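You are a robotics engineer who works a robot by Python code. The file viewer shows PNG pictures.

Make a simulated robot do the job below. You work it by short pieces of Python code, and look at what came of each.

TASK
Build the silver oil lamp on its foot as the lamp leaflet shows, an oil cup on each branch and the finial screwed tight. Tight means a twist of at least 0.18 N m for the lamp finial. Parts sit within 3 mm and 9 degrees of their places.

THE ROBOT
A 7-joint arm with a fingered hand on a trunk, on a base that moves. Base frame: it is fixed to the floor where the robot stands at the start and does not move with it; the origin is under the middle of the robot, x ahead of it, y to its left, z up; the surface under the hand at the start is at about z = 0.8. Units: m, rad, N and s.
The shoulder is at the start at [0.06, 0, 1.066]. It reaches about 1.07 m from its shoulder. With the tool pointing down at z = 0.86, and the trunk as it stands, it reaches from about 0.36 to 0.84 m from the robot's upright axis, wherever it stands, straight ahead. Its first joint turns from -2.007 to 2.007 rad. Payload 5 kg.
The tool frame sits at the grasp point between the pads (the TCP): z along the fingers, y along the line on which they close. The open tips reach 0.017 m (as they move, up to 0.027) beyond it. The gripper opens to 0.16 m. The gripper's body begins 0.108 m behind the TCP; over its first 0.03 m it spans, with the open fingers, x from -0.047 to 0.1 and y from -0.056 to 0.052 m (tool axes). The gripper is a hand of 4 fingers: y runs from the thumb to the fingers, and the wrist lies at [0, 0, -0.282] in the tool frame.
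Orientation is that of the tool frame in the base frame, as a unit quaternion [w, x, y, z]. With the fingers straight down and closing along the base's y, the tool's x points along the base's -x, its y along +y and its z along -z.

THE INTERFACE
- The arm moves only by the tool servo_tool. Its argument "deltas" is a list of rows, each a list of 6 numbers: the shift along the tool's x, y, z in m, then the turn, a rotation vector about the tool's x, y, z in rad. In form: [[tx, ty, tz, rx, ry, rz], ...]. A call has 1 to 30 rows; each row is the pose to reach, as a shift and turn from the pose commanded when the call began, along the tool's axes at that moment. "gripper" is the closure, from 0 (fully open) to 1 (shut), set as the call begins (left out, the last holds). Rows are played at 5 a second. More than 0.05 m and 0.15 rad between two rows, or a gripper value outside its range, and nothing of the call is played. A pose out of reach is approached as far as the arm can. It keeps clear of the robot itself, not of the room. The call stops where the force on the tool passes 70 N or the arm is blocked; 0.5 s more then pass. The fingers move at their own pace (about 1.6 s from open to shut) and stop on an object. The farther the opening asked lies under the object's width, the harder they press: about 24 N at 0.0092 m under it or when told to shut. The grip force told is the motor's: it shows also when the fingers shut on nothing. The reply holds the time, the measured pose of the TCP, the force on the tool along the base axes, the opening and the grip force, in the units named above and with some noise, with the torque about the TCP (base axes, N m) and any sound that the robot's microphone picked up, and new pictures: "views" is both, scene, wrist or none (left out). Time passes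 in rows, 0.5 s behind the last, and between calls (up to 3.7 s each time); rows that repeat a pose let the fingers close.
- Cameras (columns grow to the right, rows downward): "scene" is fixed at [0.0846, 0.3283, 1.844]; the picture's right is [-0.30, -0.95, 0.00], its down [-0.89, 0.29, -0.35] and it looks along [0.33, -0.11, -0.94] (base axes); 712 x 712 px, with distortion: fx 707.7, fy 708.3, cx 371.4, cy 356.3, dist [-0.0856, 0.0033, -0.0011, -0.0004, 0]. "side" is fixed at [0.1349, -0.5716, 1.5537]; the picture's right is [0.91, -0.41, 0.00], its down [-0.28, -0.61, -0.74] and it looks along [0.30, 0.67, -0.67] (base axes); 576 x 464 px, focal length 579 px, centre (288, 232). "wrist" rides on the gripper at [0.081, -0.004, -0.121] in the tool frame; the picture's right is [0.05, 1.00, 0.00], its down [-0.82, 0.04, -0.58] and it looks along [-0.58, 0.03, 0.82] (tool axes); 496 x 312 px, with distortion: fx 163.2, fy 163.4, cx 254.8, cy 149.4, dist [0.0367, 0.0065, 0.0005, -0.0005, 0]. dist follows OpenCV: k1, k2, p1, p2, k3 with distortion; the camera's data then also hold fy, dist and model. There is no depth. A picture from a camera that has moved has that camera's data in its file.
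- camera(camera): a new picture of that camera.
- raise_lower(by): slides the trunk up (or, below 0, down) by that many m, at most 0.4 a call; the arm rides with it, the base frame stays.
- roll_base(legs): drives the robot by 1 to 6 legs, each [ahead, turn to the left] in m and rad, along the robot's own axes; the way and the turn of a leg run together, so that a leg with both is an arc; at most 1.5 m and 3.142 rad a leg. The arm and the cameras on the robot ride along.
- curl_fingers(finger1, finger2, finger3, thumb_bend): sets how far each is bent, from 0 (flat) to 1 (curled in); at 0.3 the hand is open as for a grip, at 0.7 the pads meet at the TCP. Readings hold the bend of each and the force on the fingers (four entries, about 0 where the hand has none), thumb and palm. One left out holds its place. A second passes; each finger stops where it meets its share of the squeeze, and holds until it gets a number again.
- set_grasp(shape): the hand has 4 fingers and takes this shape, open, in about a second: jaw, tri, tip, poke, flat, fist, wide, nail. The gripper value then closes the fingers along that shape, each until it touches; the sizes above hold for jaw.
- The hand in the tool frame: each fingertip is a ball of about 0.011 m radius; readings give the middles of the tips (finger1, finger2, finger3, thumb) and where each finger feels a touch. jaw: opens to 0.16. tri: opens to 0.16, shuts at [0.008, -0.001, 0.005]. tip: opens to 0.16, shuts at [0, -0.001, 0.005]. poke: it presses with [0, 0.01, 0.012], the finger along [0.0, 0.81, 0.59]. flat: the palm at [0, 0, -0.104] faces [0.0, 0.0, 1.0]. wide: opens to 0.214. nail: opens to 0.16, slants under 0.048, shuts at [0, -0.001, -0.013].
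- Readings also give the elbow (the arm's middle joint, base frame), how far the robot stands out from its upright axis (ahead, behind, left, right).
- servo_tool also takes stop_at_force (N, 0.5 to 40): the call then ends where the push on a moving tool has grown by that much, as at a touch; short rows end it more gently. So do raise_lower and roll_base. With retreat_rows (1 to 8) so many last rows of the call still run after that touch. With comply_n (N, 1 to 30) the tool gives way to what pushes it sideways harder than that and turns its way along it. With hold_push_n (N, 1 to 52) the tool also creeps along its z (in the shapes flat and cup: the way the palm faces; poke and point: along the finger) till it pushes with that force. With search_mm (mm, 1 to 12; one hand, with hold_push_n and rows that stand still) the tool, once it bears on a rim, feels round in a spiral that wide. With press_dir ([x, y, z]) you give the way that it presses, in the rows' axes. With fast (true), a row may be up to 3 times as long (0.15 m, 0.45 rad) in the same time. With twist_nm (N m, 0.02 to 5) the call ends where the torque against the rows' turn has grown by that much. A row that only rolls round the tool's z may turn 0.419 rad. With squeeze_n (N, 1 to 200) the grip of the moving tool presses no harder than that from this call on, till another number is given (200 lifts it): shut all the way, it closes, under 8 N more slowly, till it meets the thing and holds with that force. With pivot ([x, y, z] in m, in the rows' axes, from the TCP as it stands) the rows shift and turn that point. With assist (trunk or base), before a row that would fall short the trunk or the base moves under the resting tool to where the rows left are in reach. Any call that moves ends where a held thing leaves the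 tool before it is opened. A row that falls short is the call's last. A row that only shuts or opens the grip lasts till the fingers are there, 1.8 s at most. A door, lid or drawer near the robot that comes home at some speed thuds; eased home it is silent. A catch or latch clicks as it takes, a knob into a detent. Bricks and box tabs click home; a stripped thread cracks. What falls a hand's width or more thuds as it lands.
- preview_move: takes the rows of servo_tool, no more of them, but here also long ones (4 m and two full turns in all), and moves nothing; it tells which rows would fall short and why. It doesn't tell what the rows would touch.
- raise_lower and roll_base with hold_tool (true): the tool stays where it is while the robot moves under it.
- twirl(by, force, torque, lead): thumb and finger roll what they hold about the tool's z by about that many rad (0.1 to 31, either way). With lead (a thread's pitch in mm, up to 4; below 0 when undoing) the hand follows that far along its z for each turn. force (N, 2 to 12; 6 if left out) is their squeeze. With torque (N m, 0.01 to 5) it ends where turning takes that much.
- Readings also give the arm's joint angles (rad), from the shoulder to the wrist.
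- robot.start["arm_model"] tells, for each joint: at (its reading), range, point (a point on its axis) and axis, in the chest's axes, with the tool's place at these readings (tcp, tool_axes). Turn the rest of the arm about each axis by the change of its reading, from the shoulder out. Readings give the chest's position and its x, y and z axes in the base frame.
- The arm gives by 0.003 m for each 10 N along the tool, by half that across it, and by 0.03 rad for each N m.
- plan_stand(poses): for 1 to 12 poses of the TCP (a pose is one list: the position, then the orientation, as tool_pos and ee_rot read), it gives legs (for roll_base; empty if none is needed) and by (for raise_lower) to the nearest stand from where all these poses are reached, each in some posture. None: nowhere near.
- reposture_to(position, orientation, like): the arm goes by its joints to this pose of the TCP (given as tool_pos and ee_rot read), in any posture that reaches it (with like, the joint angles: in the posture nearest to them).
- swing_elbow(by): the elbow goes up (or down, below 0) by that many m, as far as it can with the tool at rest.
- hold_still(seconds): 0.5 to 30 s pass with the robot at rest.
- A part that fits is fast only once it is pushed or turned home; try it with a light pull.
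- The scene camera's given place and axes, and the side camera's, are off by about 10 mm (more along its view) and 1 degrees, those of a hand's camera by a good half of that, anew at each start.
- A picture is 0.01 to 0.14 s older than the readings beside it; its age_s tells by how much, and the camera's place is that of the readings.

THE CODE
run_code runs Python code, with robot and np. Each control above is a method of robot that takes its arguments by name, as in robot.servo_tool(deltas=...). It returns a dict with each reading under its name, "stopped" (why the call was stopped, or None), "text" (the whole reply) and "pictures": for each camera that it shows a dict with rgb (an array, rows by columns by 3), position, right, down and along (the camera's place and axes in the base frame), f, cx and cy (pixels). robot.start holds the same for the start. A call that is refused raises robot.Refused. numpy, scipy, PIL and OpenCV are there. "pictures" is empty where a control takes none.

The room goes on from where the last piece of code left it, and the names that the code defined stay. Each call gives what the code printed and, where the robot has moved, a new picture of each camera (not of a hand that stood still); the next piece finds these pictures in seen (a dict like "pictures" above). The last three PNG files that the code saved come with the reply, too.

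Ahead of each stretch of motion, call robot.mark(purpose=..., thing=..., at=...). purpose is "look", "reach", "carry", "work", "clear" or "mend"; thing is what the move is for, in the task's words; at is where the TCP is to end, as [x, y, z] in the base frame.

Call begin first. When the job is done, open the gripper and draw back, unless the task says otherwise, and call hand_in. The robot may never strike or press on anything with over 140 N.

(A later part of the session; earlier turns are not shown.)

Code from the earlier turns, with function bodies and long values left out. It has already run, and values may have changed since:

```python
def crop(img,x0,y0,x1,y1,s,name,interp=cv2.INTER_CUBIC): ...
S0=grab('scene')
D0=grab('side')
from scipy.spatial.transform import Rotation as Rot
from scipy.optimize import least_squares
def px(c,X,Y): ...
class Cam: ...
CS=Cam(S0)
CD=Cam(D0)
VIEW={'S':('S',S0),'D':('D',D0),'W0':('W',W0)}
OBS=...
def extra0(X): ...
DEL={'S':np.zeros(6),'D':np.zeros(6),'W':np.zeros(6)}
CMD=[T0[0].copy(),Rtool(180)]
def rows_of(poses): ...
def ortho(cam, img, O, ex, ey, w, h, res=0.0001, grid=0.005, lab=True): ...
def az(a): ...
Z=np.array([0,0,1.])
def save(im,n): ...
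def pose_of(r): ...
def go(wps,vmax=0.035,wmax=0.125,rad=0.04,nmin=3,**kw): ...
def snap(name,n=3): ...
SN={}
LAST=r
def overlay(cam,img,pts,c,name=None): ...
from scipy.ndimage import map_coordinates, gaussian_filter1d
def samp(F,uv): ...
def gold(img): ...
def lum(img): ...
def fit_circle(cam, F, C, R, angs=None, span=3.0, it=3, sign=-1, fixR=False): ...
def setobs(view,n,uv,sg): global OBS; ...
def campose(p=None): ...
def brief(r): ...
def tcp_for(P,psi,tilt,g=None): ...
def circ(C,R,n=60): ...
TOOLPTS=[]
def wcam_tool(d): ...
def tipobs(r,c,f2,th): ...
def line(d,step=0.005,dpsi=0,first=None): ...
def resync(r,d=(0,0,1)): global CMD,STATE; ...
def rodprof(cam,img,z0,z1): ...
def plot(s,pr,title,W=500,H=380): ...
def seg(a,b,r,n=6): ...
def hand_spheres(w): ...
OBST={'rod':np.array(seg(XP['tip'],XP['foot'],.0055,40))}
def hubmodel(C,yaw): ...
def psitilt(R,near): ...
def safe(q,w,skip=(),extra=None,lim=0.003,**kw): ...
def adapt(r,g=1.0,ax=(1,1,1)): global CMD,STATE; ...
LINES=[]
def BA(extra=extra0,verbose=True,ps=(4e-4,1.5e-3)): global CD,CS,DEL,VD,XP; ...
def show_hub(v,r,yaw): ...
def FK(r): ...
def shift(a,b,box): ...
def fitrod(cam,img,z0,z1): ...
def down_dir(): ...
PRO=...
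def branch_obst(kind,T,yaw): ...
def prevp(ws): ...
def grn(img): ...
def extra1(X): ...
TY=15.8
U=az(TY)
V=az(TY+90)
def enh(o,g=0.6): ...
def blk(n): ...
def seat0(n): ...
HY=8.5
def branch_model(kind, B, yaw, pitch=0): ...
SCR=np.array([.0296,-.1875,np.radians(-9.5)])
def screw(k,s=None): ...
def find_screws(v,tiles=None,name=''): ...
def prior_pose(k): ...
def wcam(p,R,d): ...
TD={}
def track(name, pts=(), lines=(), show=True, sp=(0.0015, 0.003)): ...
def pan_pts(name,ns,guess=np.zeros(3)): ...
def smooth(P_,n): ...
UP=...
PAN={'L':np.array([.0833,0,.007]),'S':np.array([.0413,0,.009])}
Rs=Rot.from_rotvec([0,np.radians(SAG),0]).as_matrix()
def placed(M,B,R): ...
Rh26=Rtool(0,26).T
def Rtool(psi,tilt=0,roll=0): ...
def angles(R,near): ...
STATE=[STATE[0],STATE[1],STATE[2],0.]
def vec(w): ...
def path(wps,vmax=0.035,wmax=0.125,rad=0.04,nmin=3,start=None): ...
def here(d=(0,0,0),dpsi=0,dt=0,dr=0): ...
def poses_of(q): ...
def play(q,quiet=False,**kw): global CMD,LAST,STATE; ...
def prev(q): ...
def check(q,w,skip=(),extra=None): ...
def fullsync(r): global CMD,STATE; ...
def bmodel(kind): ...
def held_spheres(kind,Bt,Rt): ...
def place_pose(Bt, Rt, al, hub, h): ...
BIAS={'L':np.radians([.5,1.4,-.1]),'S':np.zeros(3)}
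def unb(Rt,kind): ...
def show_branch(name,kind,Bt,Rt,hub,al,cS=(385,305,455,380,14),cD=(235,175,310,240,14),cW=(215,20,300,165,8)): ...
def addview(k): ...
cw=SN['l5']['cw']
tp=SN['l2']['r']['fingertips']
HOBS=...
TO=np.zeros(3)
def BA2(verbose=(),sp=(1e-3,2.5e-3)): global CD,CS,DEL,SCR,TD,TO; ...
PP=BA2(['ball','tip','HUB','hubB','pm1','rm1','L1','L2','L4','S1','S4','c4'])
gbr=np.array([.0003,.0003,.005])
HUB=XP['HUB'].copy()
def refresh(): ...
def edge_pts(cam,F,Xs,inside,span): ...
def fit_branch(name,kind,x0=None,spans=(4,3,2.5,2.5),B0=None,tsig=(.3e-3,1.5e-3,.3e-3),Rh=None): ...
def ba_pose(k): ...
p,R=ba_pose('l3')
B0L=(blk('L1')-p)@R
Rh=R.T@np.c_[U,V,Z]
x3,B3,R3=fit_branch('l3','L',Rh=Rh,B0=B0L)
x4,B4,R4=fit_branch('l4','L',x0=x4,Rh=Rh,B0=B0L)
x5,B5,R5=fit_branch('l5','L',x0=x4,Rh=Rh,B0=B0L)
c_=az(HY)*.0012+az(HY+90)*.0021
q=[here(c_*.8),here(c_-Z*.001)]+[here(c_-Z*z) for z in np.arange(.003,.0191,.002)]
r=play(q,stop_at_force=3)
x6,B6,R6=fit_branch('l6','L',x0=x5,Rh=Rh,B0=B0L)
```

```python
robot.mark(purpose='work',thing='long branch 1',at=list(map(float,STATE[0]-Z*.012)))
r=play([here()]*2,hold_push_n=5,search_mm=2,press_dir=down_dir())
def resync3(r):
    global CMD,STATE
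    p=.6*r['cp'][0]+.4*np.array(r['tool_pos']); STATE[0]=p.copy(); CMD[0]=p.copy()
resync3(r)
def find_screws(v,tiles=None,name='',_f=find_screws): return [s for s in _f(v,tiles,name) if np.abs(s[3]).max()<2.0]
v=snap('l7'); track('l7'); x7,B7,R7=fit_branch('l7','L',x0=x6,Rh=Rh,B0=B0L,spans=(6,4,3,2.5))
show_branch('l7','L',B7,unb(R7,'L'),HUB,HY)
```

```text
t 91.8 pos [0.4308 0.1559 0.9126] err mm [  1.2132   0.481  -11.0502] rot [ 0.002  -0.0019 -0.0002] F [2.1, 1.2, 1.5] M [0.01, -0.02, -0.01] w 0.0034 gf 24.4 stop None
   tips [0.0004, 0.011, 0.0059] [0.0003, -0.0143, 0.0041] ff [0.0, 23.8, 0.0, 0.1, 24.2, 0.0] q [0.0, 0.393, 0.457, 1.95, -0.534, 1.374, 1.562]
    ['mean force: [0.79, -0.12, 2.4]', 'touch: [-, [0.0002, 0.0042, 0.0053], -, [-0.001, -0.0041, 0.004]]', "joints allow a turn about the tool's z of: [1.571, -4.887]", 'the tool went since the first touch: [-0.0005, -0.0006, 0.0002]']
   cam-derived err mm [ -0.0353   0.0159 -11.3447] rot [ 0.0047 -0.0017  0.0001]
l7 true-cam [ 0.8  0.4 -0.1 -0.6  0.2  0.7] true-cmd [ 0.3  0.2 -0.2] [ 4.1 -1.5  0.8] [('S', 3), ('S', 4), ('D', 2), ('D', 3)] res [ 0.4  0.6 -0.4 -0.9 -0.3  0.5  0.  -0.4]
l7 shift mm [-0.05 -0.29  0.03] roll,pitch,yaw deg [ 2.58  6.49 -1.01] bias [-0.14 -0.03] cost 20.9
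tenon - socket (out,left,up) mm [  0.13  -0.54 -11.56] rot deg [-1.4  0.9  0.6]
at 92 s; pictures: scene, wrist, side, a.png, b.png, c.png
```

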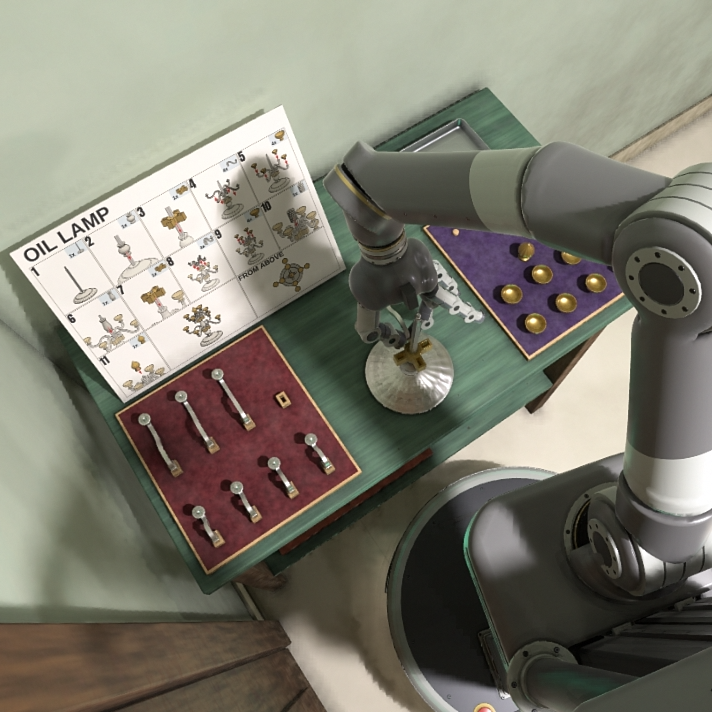

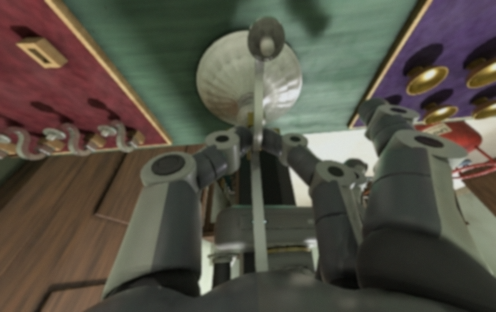

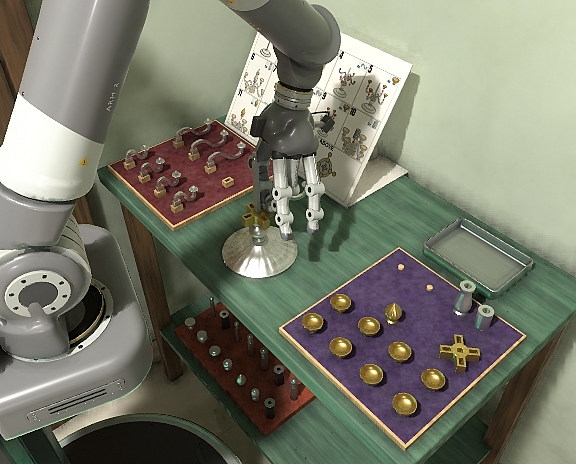

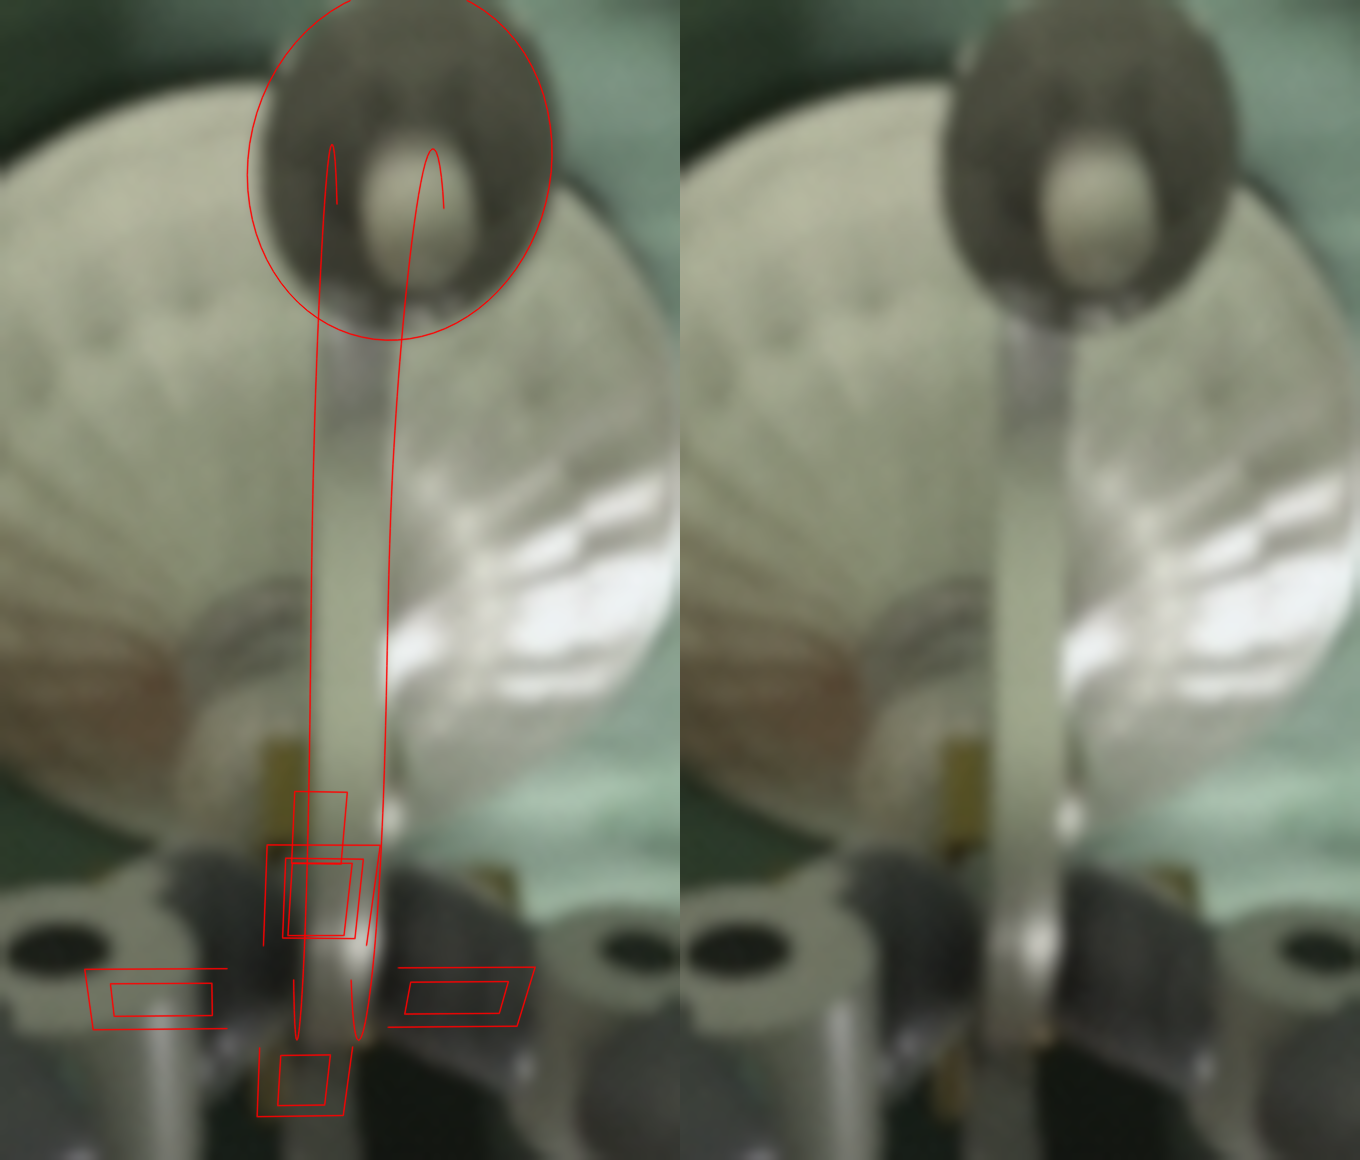

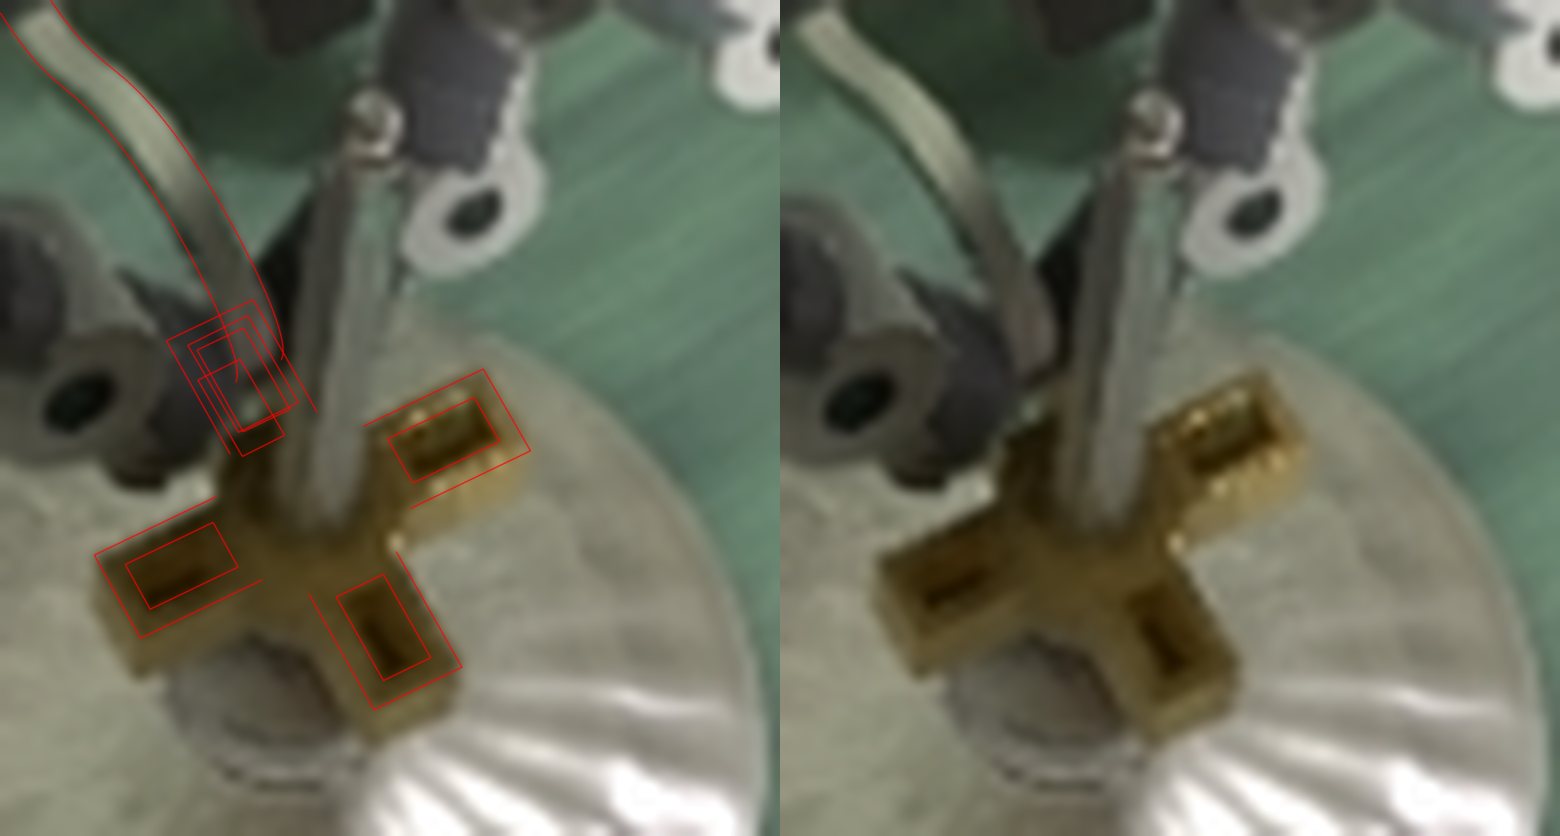

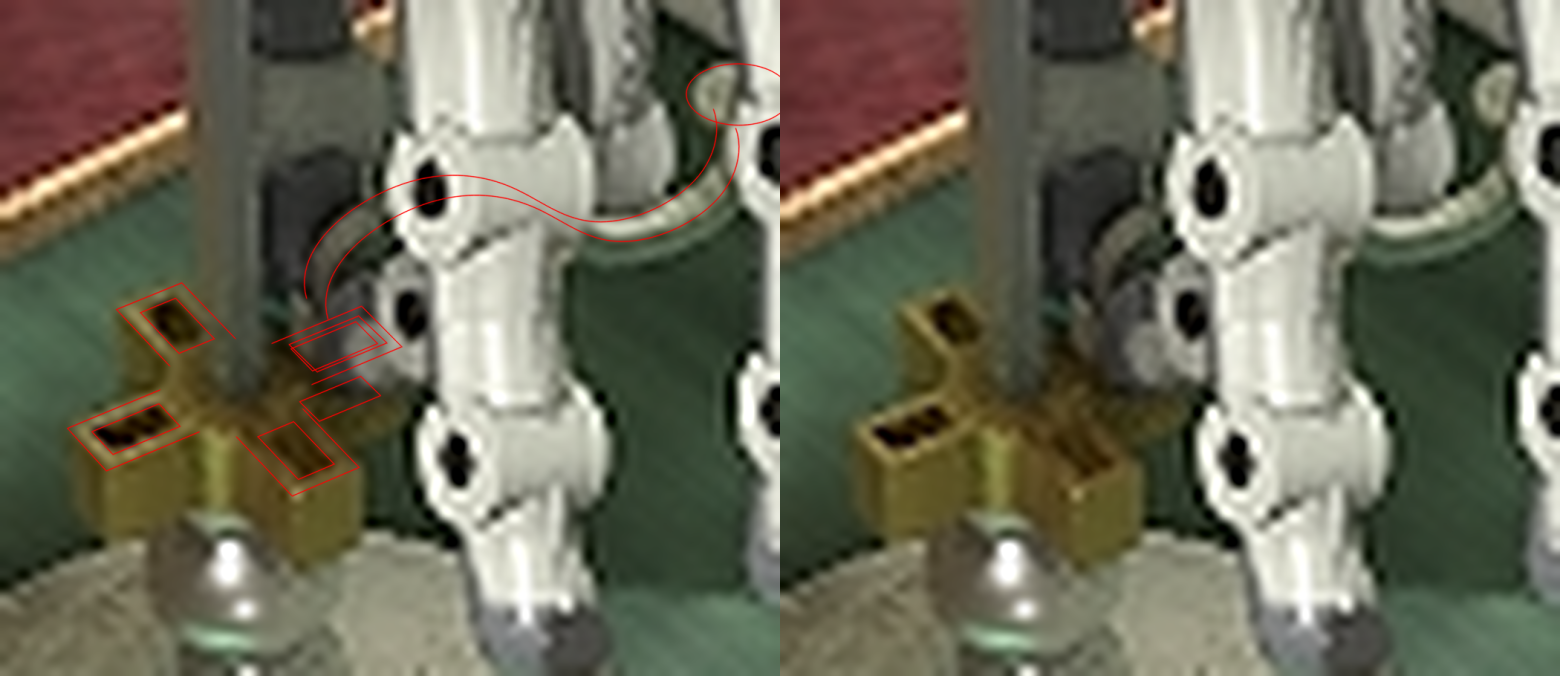

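```python
np.set_printoptions(precision=4,suppress=True,linewidth=170)
for k,v in XP.items(): print(k,np.round(v,4))
print('HUB',HUB,HY,'gbr',gbr,'BIAS',BIAS,'PAN',PAN)
print('Rs',Rs,'Rh26',Rh26)
print('PRO',PRO)
print('UP',{k:v.shape for k,v in UP.items()}, UP['L'][::6])
print(list(SN.keys()))
print(list(OBST.keys()))
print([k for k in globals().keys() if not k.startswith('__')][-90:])
print(LAST['text'])
```

```text
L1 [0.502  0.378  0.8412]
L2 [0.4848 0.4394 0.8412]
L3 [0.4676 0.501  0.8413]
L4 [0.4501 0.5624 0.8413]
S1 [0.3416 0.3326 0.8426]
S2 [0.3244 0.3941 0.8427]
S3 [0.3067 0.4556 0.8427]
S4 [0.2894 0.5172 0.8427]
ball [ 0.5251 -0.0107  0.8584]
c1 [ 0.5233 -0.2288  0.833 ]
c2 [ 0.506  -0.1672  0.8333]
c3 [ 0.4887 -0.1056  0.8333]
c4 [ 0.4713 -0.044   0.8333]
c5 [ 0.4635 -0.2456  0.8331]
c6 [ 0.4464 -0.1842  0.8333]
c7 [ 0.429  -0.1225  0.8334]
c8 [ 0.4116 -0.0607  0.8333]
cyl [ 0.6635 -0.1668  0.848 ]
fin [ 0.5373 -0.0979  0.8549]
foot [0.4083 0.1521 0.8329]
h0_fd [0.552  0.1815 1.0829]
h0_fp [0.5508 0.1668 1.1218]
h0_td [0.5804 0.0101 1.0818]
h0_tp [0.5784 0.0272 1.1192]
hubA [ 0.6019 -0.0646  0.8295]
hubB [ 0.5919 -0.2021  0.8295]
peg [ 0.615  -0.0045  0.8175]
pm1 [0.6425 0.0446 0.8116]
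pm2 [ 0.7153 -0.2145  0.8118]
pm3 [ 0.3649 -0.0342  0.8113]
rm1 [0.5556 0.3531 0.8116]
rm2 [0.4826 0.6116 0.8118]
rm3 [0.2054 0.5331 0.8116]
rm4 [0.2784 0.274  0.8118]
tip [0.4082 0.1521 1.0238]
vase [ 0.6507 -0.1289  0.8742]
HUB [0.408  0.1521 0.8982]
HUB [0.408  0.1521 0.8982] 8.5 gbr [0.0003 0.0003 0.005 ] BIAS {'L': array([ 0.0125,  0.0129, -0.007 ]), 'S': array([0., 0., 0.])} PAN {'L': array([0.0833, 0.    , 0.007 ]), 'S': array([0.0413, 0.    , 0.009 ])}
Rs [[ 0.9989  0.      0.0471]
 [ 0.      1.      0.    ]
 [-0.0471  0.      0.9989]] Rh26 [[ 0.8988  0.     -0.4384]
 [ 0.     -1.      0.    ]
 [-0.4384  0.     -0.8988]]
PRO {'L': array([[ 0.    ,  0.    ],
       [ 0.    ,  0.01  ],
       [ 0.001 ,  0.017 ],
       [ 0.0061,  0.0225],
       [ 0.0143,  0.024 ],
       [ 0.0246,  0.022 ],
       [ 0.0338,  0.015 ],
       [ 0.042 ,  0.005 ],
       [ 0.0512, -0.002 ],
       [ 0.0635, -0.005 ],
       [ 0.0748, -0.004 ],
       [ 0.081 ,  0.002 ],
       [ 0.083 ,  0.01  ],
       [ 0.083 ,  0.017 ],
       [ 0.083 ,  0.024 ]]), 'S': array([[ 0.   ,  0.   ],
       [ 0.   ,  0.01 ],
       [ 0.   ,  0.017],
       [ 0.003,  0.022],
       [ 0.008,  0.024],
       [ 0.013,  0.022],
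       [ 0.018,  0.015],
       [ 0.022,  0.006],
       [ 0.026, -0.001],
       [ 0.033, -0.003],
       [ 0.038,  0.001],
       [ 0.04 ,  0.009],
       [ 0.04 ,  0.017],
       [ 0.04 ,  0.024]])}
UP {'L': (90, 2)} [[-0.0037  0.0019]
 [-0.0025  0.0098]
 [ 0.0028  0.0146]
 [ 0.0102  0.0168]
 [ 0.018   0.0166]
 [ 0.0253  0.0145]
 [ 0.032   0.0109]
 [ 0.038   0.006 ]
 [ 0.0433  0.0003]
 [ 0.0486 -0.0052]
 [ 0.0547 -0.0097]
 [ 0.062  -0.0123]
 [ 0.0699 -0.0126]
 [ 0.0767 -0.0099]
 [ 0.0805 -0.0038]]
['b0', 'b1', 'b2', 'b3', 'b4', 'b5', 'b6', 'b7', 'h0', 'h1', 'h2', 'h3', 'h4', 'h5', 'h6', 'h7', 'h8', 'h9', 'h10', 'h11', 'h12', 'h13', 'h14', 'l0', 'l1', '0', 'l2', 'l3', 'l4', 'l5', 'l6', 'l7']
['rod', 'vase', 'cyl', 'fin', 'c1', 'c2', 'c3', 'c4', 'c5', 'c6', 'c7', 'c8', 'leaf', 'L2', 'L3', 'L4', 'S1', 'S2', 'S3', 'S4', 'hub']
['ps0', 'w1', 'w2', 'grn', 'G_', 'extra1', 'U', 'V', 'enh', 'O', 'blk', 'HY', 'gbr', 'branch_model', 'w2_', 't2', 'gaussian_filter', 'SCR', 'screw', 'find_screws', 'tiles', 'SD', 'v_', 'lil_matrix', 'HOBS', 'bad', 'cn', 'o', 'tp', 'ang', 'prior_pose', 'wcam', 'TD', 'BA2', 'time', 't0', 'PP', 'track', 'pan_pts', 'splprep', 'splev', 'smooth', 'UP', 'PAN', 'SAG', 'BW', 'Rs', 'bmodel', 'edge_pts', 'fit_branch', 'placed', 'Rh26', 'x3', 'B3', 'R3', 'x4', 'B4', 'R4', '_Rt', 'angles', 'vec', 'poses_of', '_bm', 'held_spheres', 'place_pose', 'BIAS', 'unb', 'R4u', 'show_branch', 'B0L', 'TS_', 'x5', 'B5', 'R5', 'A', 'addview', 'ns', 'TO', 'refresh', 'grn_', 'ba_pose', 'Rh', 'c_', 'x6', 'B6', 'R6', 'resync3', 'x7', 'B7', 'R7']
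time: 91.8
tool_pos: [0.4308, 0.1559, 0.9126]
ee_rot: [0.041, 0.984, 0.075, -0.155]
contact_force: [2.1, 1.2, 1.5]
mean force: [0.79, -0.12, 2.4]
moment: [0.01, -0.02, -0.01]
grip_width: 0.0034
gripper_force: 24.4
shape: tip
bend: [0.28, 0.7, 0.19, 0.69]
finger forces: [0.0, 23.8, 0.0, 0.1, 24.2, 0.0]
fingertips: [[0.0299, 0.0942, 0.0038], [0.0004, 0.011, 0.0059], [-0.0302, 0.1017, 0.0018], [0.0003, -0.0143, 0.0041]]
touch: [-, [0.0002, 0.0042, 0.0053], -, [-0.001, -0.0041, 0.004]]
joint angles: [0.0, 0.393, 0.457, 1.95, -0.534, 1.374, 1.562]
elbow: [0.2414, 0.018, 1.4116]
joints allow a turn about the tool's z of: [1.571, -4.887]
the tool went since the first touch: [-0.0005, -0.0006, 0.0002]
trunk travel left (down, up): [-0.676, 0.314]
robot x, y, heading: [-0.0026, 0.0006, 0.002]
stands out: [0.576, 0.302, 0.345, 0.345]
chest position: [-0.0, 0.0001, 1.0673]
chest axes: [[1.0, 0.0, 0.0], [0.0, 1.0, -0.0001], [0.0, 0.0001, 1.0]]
at 92 s; pictures: none, as the robot has not moved
```

```python
v=snap('l8')
save(v['S']['rgb'],'a.png'); crop(v['D']['rgb'],0,0,576,464,2,'b.png'); crop(v['W']['rgb'],0,0,496,312,2,'c.png')
print(x3,x4,x5,x6,x7,B0L,B7,R7)
```

```text
[-0.0001  0.0004  0.0001  0.0125  0.0129 -0.007 ] [-0.     -0.0001  0.0001  0.0676  0.1037 -0.0237] [-0.     -0.0001  0.      0.0672  0.1175 -0.0239] [-0.0001  0.0004  0.      0.0662  0.1046 -0.0229] [-0.0001 -0.0003  0.      0.045   0.1132 -0.0176] [-0.0004 -0.0002  0.0066] [-0.0004  0.0001  0.0066] [[ 0.9442 -0.0038 -0.3294]
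 [ 0.0113 -0.999   0.0438]
 [-0.3292 -0.045  -0.9432]]
at 92 s; pictures: a.png, b.png, c.png
```

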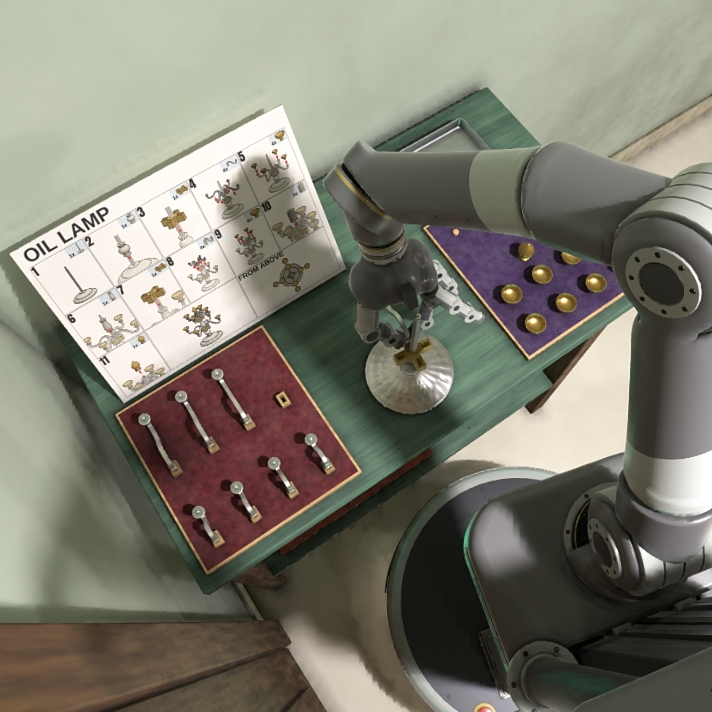

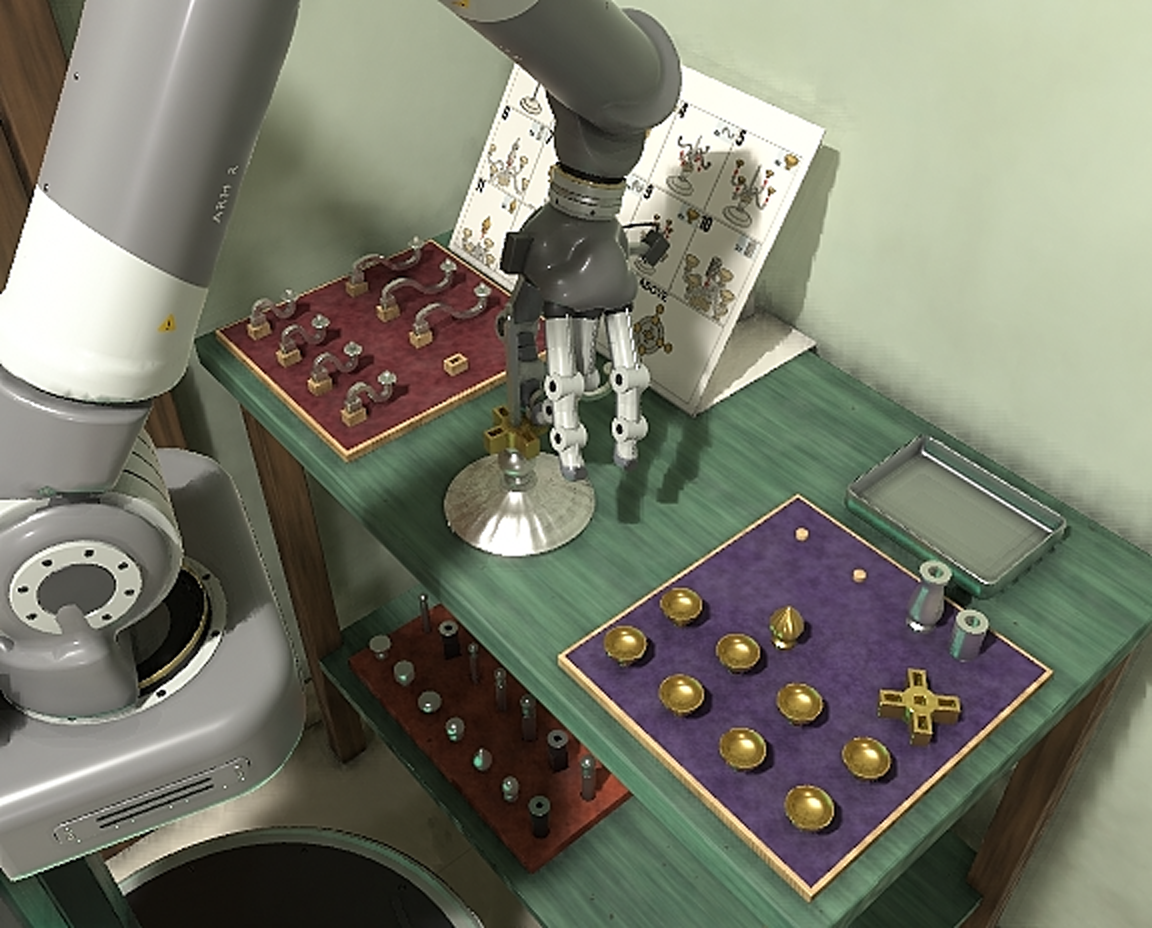

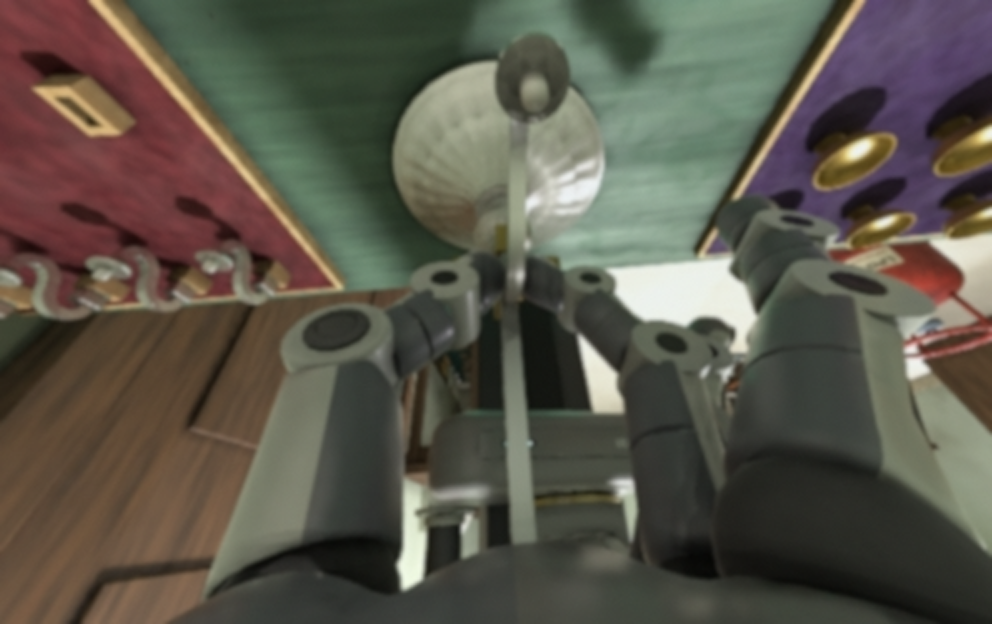

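```python
OBST['B0']=branch_obst('L',HUB+az(HY)*.0198,HY)
P=blk('L2'); hov=tcp_for(P,15.8,26,gbr)-Rtool(15.8,26)[:,2]*.03
p0=STATE[0].copy()
wps=[(p0+az(9)*.022+Z*.045,9.3,20,-2),(p0+az(9)*.05+Z*.065+np.array([0,.05,0]),11,23,-1),(hov+Z*.075-V*.07,15.8,26,0),(hov+Z*.03,15.8,26,0),(hov,15.8,26,0)]
q=np.vstack([[here()],path(wps,vmax=.035,rad=.035)])
print(len(q),prev(q),check(q[1:],.03))
```

```text
14 every row is in reach {'rod': (0.0164, [-0.032, 0.0, -0.122], [0.433, 0.156, 0.919]), 'hub': (0.0118, [0.0, -0.028, 0.005], [0.433, 0.156, 0.919]), 'B0': (0.0101, [0.0, 0.026, 0.005], [0.433, 0.156, 0.919]), 'L2': (0.0123, [0.0, 0.026, 0.005], [0.419, 0.421, 0.866]), 'L3': (0.0193, [0.0, -0.033, -0.002], [0.419, 0.421, 0.866])}
at 92 s; pictures: scene, wrist, side
```

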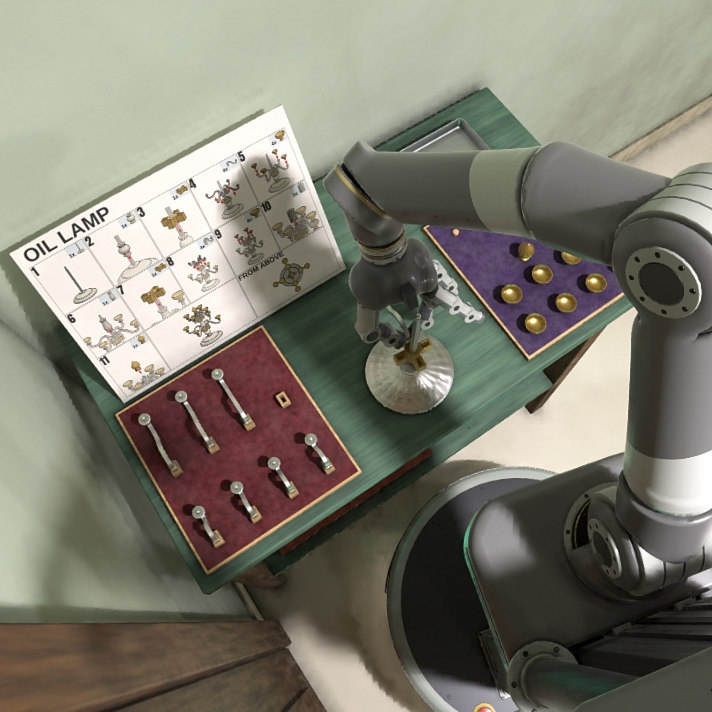

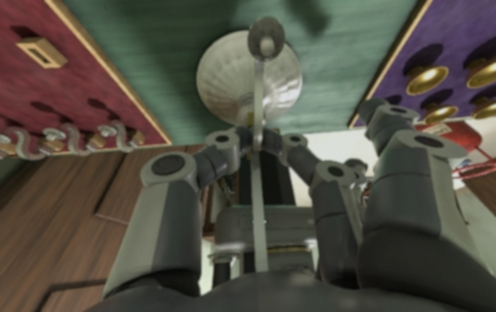

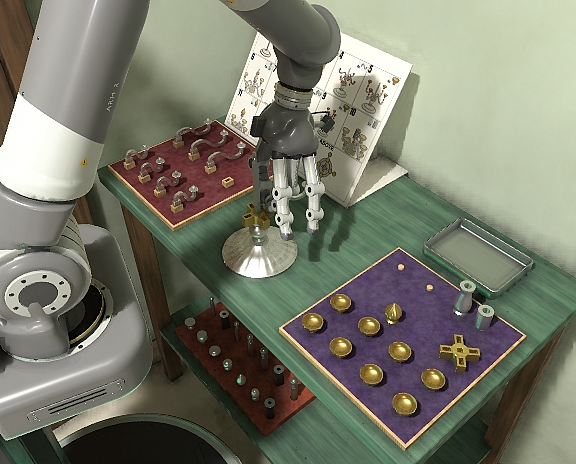

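```python
w1=(p0+az(9)*.03+Z*.05,9.3,20,-2)
robot.mark(purpose='clear',thing='long branch 1',at=list(map(float,w1[0])))
q=np.vstack([[here()],[here()],path([w1],vmax=.025)])
r=safe(q,.03,gripper=.81)
v=snap('l9'); track('l9')
M=placed(bmodel('L'),HUB+az(HY)*.0198+Z*.0075,np.c_[az(HY),az(HY+90),Z]@Rs.T)
M2={k:M[k] for k in('e1','e-1','sh','pan')}
for cam,im,c_,nm in[(v['cw'],v['W'],(200,30,310,190,5),'a.png'),(CS,v['S'],(370,270,460,390,8),'b.png'),(CD,v['D'],(230,150,330,240,8),'c.png')]:
    save(np.hstack([overlay(cam,im['rgb'],{**M2,**hubmodel(HUB,HY)},c_),overlay(cam,im['rgb'],{},c_)]),nm)
```

```text
7 rows; every row is in reach {'rod': (0.0106, [-0.032, 0.0, -0.122], [0.43, 0.156, 0.912]), 'hub': (0.0056, [0.0, -0.028, 0.005], [0.43, 0.156, 0.912]), 'B0': (0.0093, [0.0, 0.026, 0.005], [0.43, 0.156, 0.912])}
t 94.5 pos [0.46   0.1597 0.9598] err mm [ 0.3184 -0.614  -2.6233] rot [ 0.0027 -0.0032  0.    ] F [-0.9, -0.2, -0.4] M [-0.01, 0.03, -0.03] w 0.0303 gf 0.0 stop None
   tips [-0.0007, 0.0262, 0.0063] [0.0005, -0.0278, 0.0042] ff [0.1, 0.0, 0.1, 0.0, 0.1, 0.1] q [0.005, 0.405, 0.449, 1.791, -0.581, 1.583, 1.433]
    ["joints allow a turn about the tool's z of: [1.745, -4.712]"]
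   cam-derived err mm [ 0.2369 -0.1516 -1.7712] rot [ 0.0028 -0.0032 -0.0012]
l9 true-cam [ 0.1 -0.3 -0.4 -0.1  0.1  0.2] true-cmd [ 0.4 -0.5 -2.1] [ 2.7 -3.1 -1. ] [('S', 3), ('S', 4), ('D', 2)] res [ 0.8  0.1 -0.9 -0.3 -0.2  0.1]
at 94 s; pictures: scene, wrist, side, a.png, b.png, c.png
```

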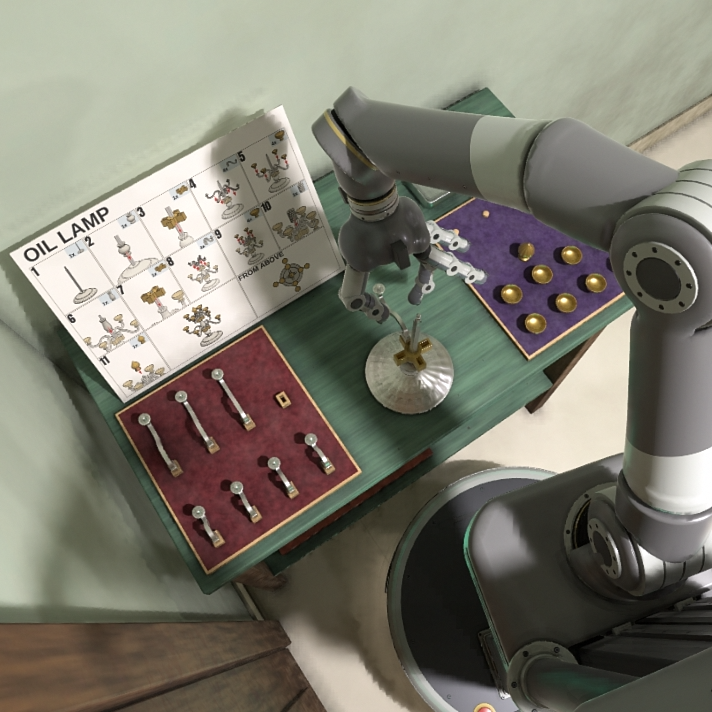

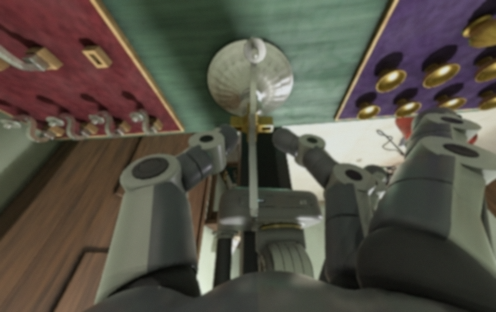

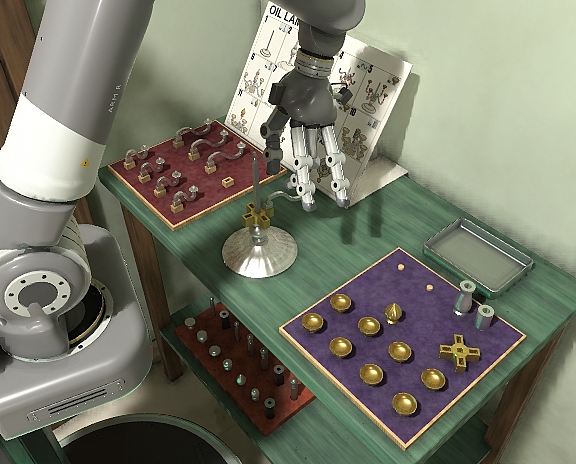

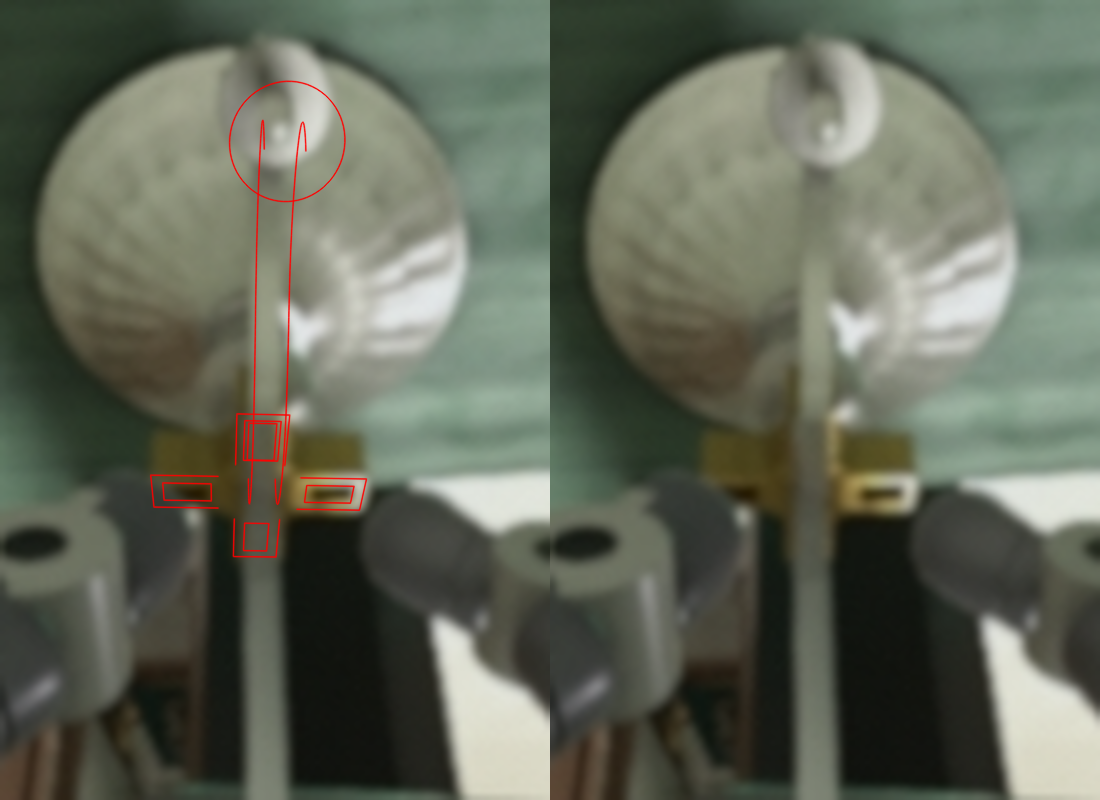

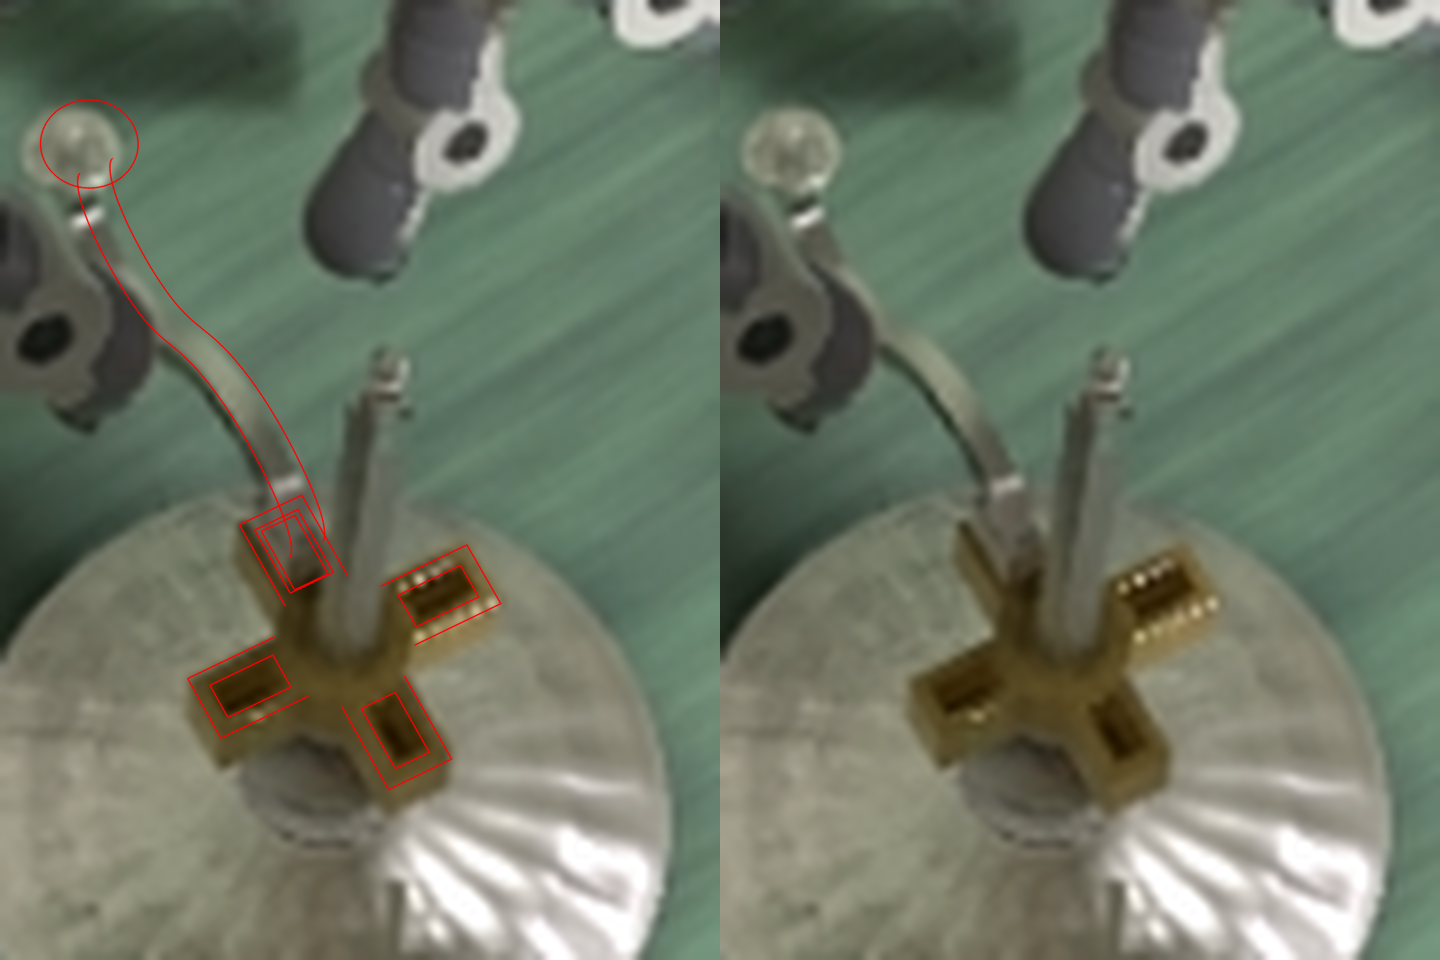

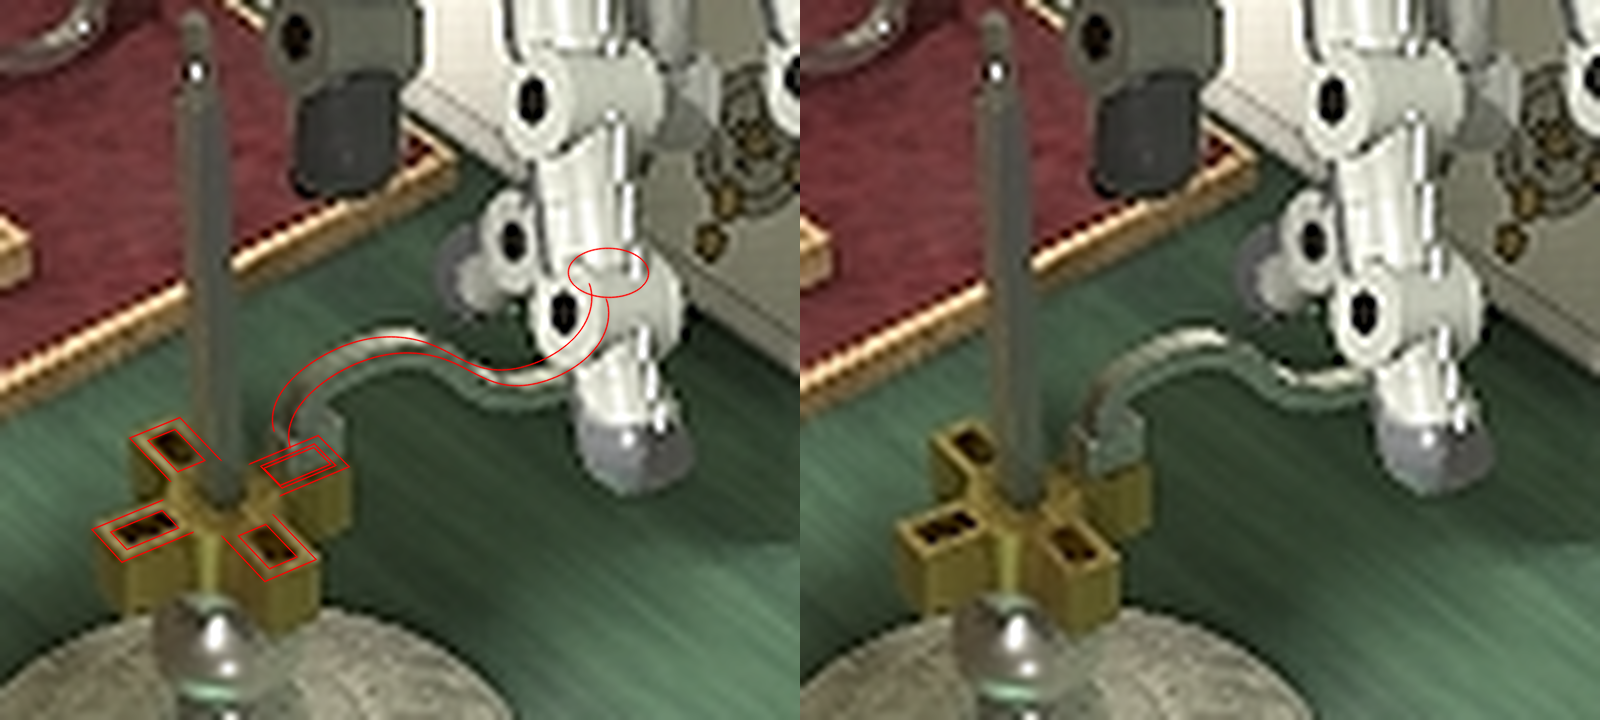

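```python
P=blk('L2'); gp=tcp_for(P,15.8,26,gbr); hov=gp+Z*.028
p0=STATE[0].copy()
wps=[(p0+np.array([.012,.06,.012]),11,23,-1),(hov+Z*.06-V*.08,15.8,26,0),(hov+Z*.03,15.8,26,0),(hov,15.8,26,0)]
robot.mark(purpose='reach',thing='long branch 2',at=list(map(float,gp)))
r=safe(path(wps,vmax=.035,rad=.035),.03)
v=snap('m0'); pts=pan_pts('m0',['L2','L3','L4']); track('m0',pts)
def show_pick(name,n):
    v=SN[name]; p,R=v['T']; e=(p+R@gbr)-blk(n); print('pinch - block (u,v,z) mm',np.round(np.c_[U,V,Z].T@e*1e3,2),'angles',np.round(angles(R,STATE[1]),1))
    M=placed(bmodel(n[0]),blk(n),np.c_[U,V,Z]); M2={k:M[k] for k in('e1','e-1','sh','pan','top')}
    c_=(190,10,320,170,5); save(np.hstack([overlay(v['cw'],v['W']['rgb'],M2,c_),overlay(v['cw'],v['W']['rgb'],{},c_)]),'a.png')
show_pick('m0','L2')
```

```text
12 rows; every row is in reach {'B0': (0.0084, [0.03, 0.095, 0.004], [0.457, 0.261, 0.958]), 'L2': (0.0142, [0.0, 0.026, 0.005], [0.406, 0.418, 0.867])}
t 97.4 pos [0.4089 0.4176 0.8665] err mm [ 2.4792  0.0388 -0.3615] rot [ 0.0019 -0.0037 -0.0023] F [0.2, -0.4, 0.2] M [-0.01, 0.01, -0.02] w 0.0302 gf 0.0 stop None
   tips [-0.0007, 0.0262, 0.0063] [0.0005, -0.0278, 0.0042] ff [0.0, 0.1, 0.1, 0.1, 0.0, 0.1] q [-0.438, 0.857, 0.525, 1.386, -0.63, 1.628, 1.745]
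    ["joints allow a turn about the tool's z of: [2.793, -5.061]"]
   cam-derived err mm [ 2.0809 -0.1731 -0.4797] rot [ 0.0031 -0.0039 -0.0035]
L2 [ 0.3 -0. ] -0.29 0.19
L3 [0.1 0.6] 0.2 0.15
L4 [0.1 1.4] 0.38 0.07
m0 true-cam [-0.5 -0.3 -0.7 -2.3 -0.   2.6] true-cmd [ 1.5 -0.5 -1.2] [ 0.8 -3.9 -0.9] [('S', 3), ('S', 4), ('D', 2), ('D', 3)] res [-0.3  0.3  0.1 -0.3 -0.2  0.6  0.4  0.4 -0.1  0.1 -0.3 -0.6  0.3  0.1]
pinch - block (u,v,z) mm [ 1.37 -0.87 26.78] angles [15.7 25.8 -0. ]
at 97 s; pictures: scene, wrist, side, a.png
```

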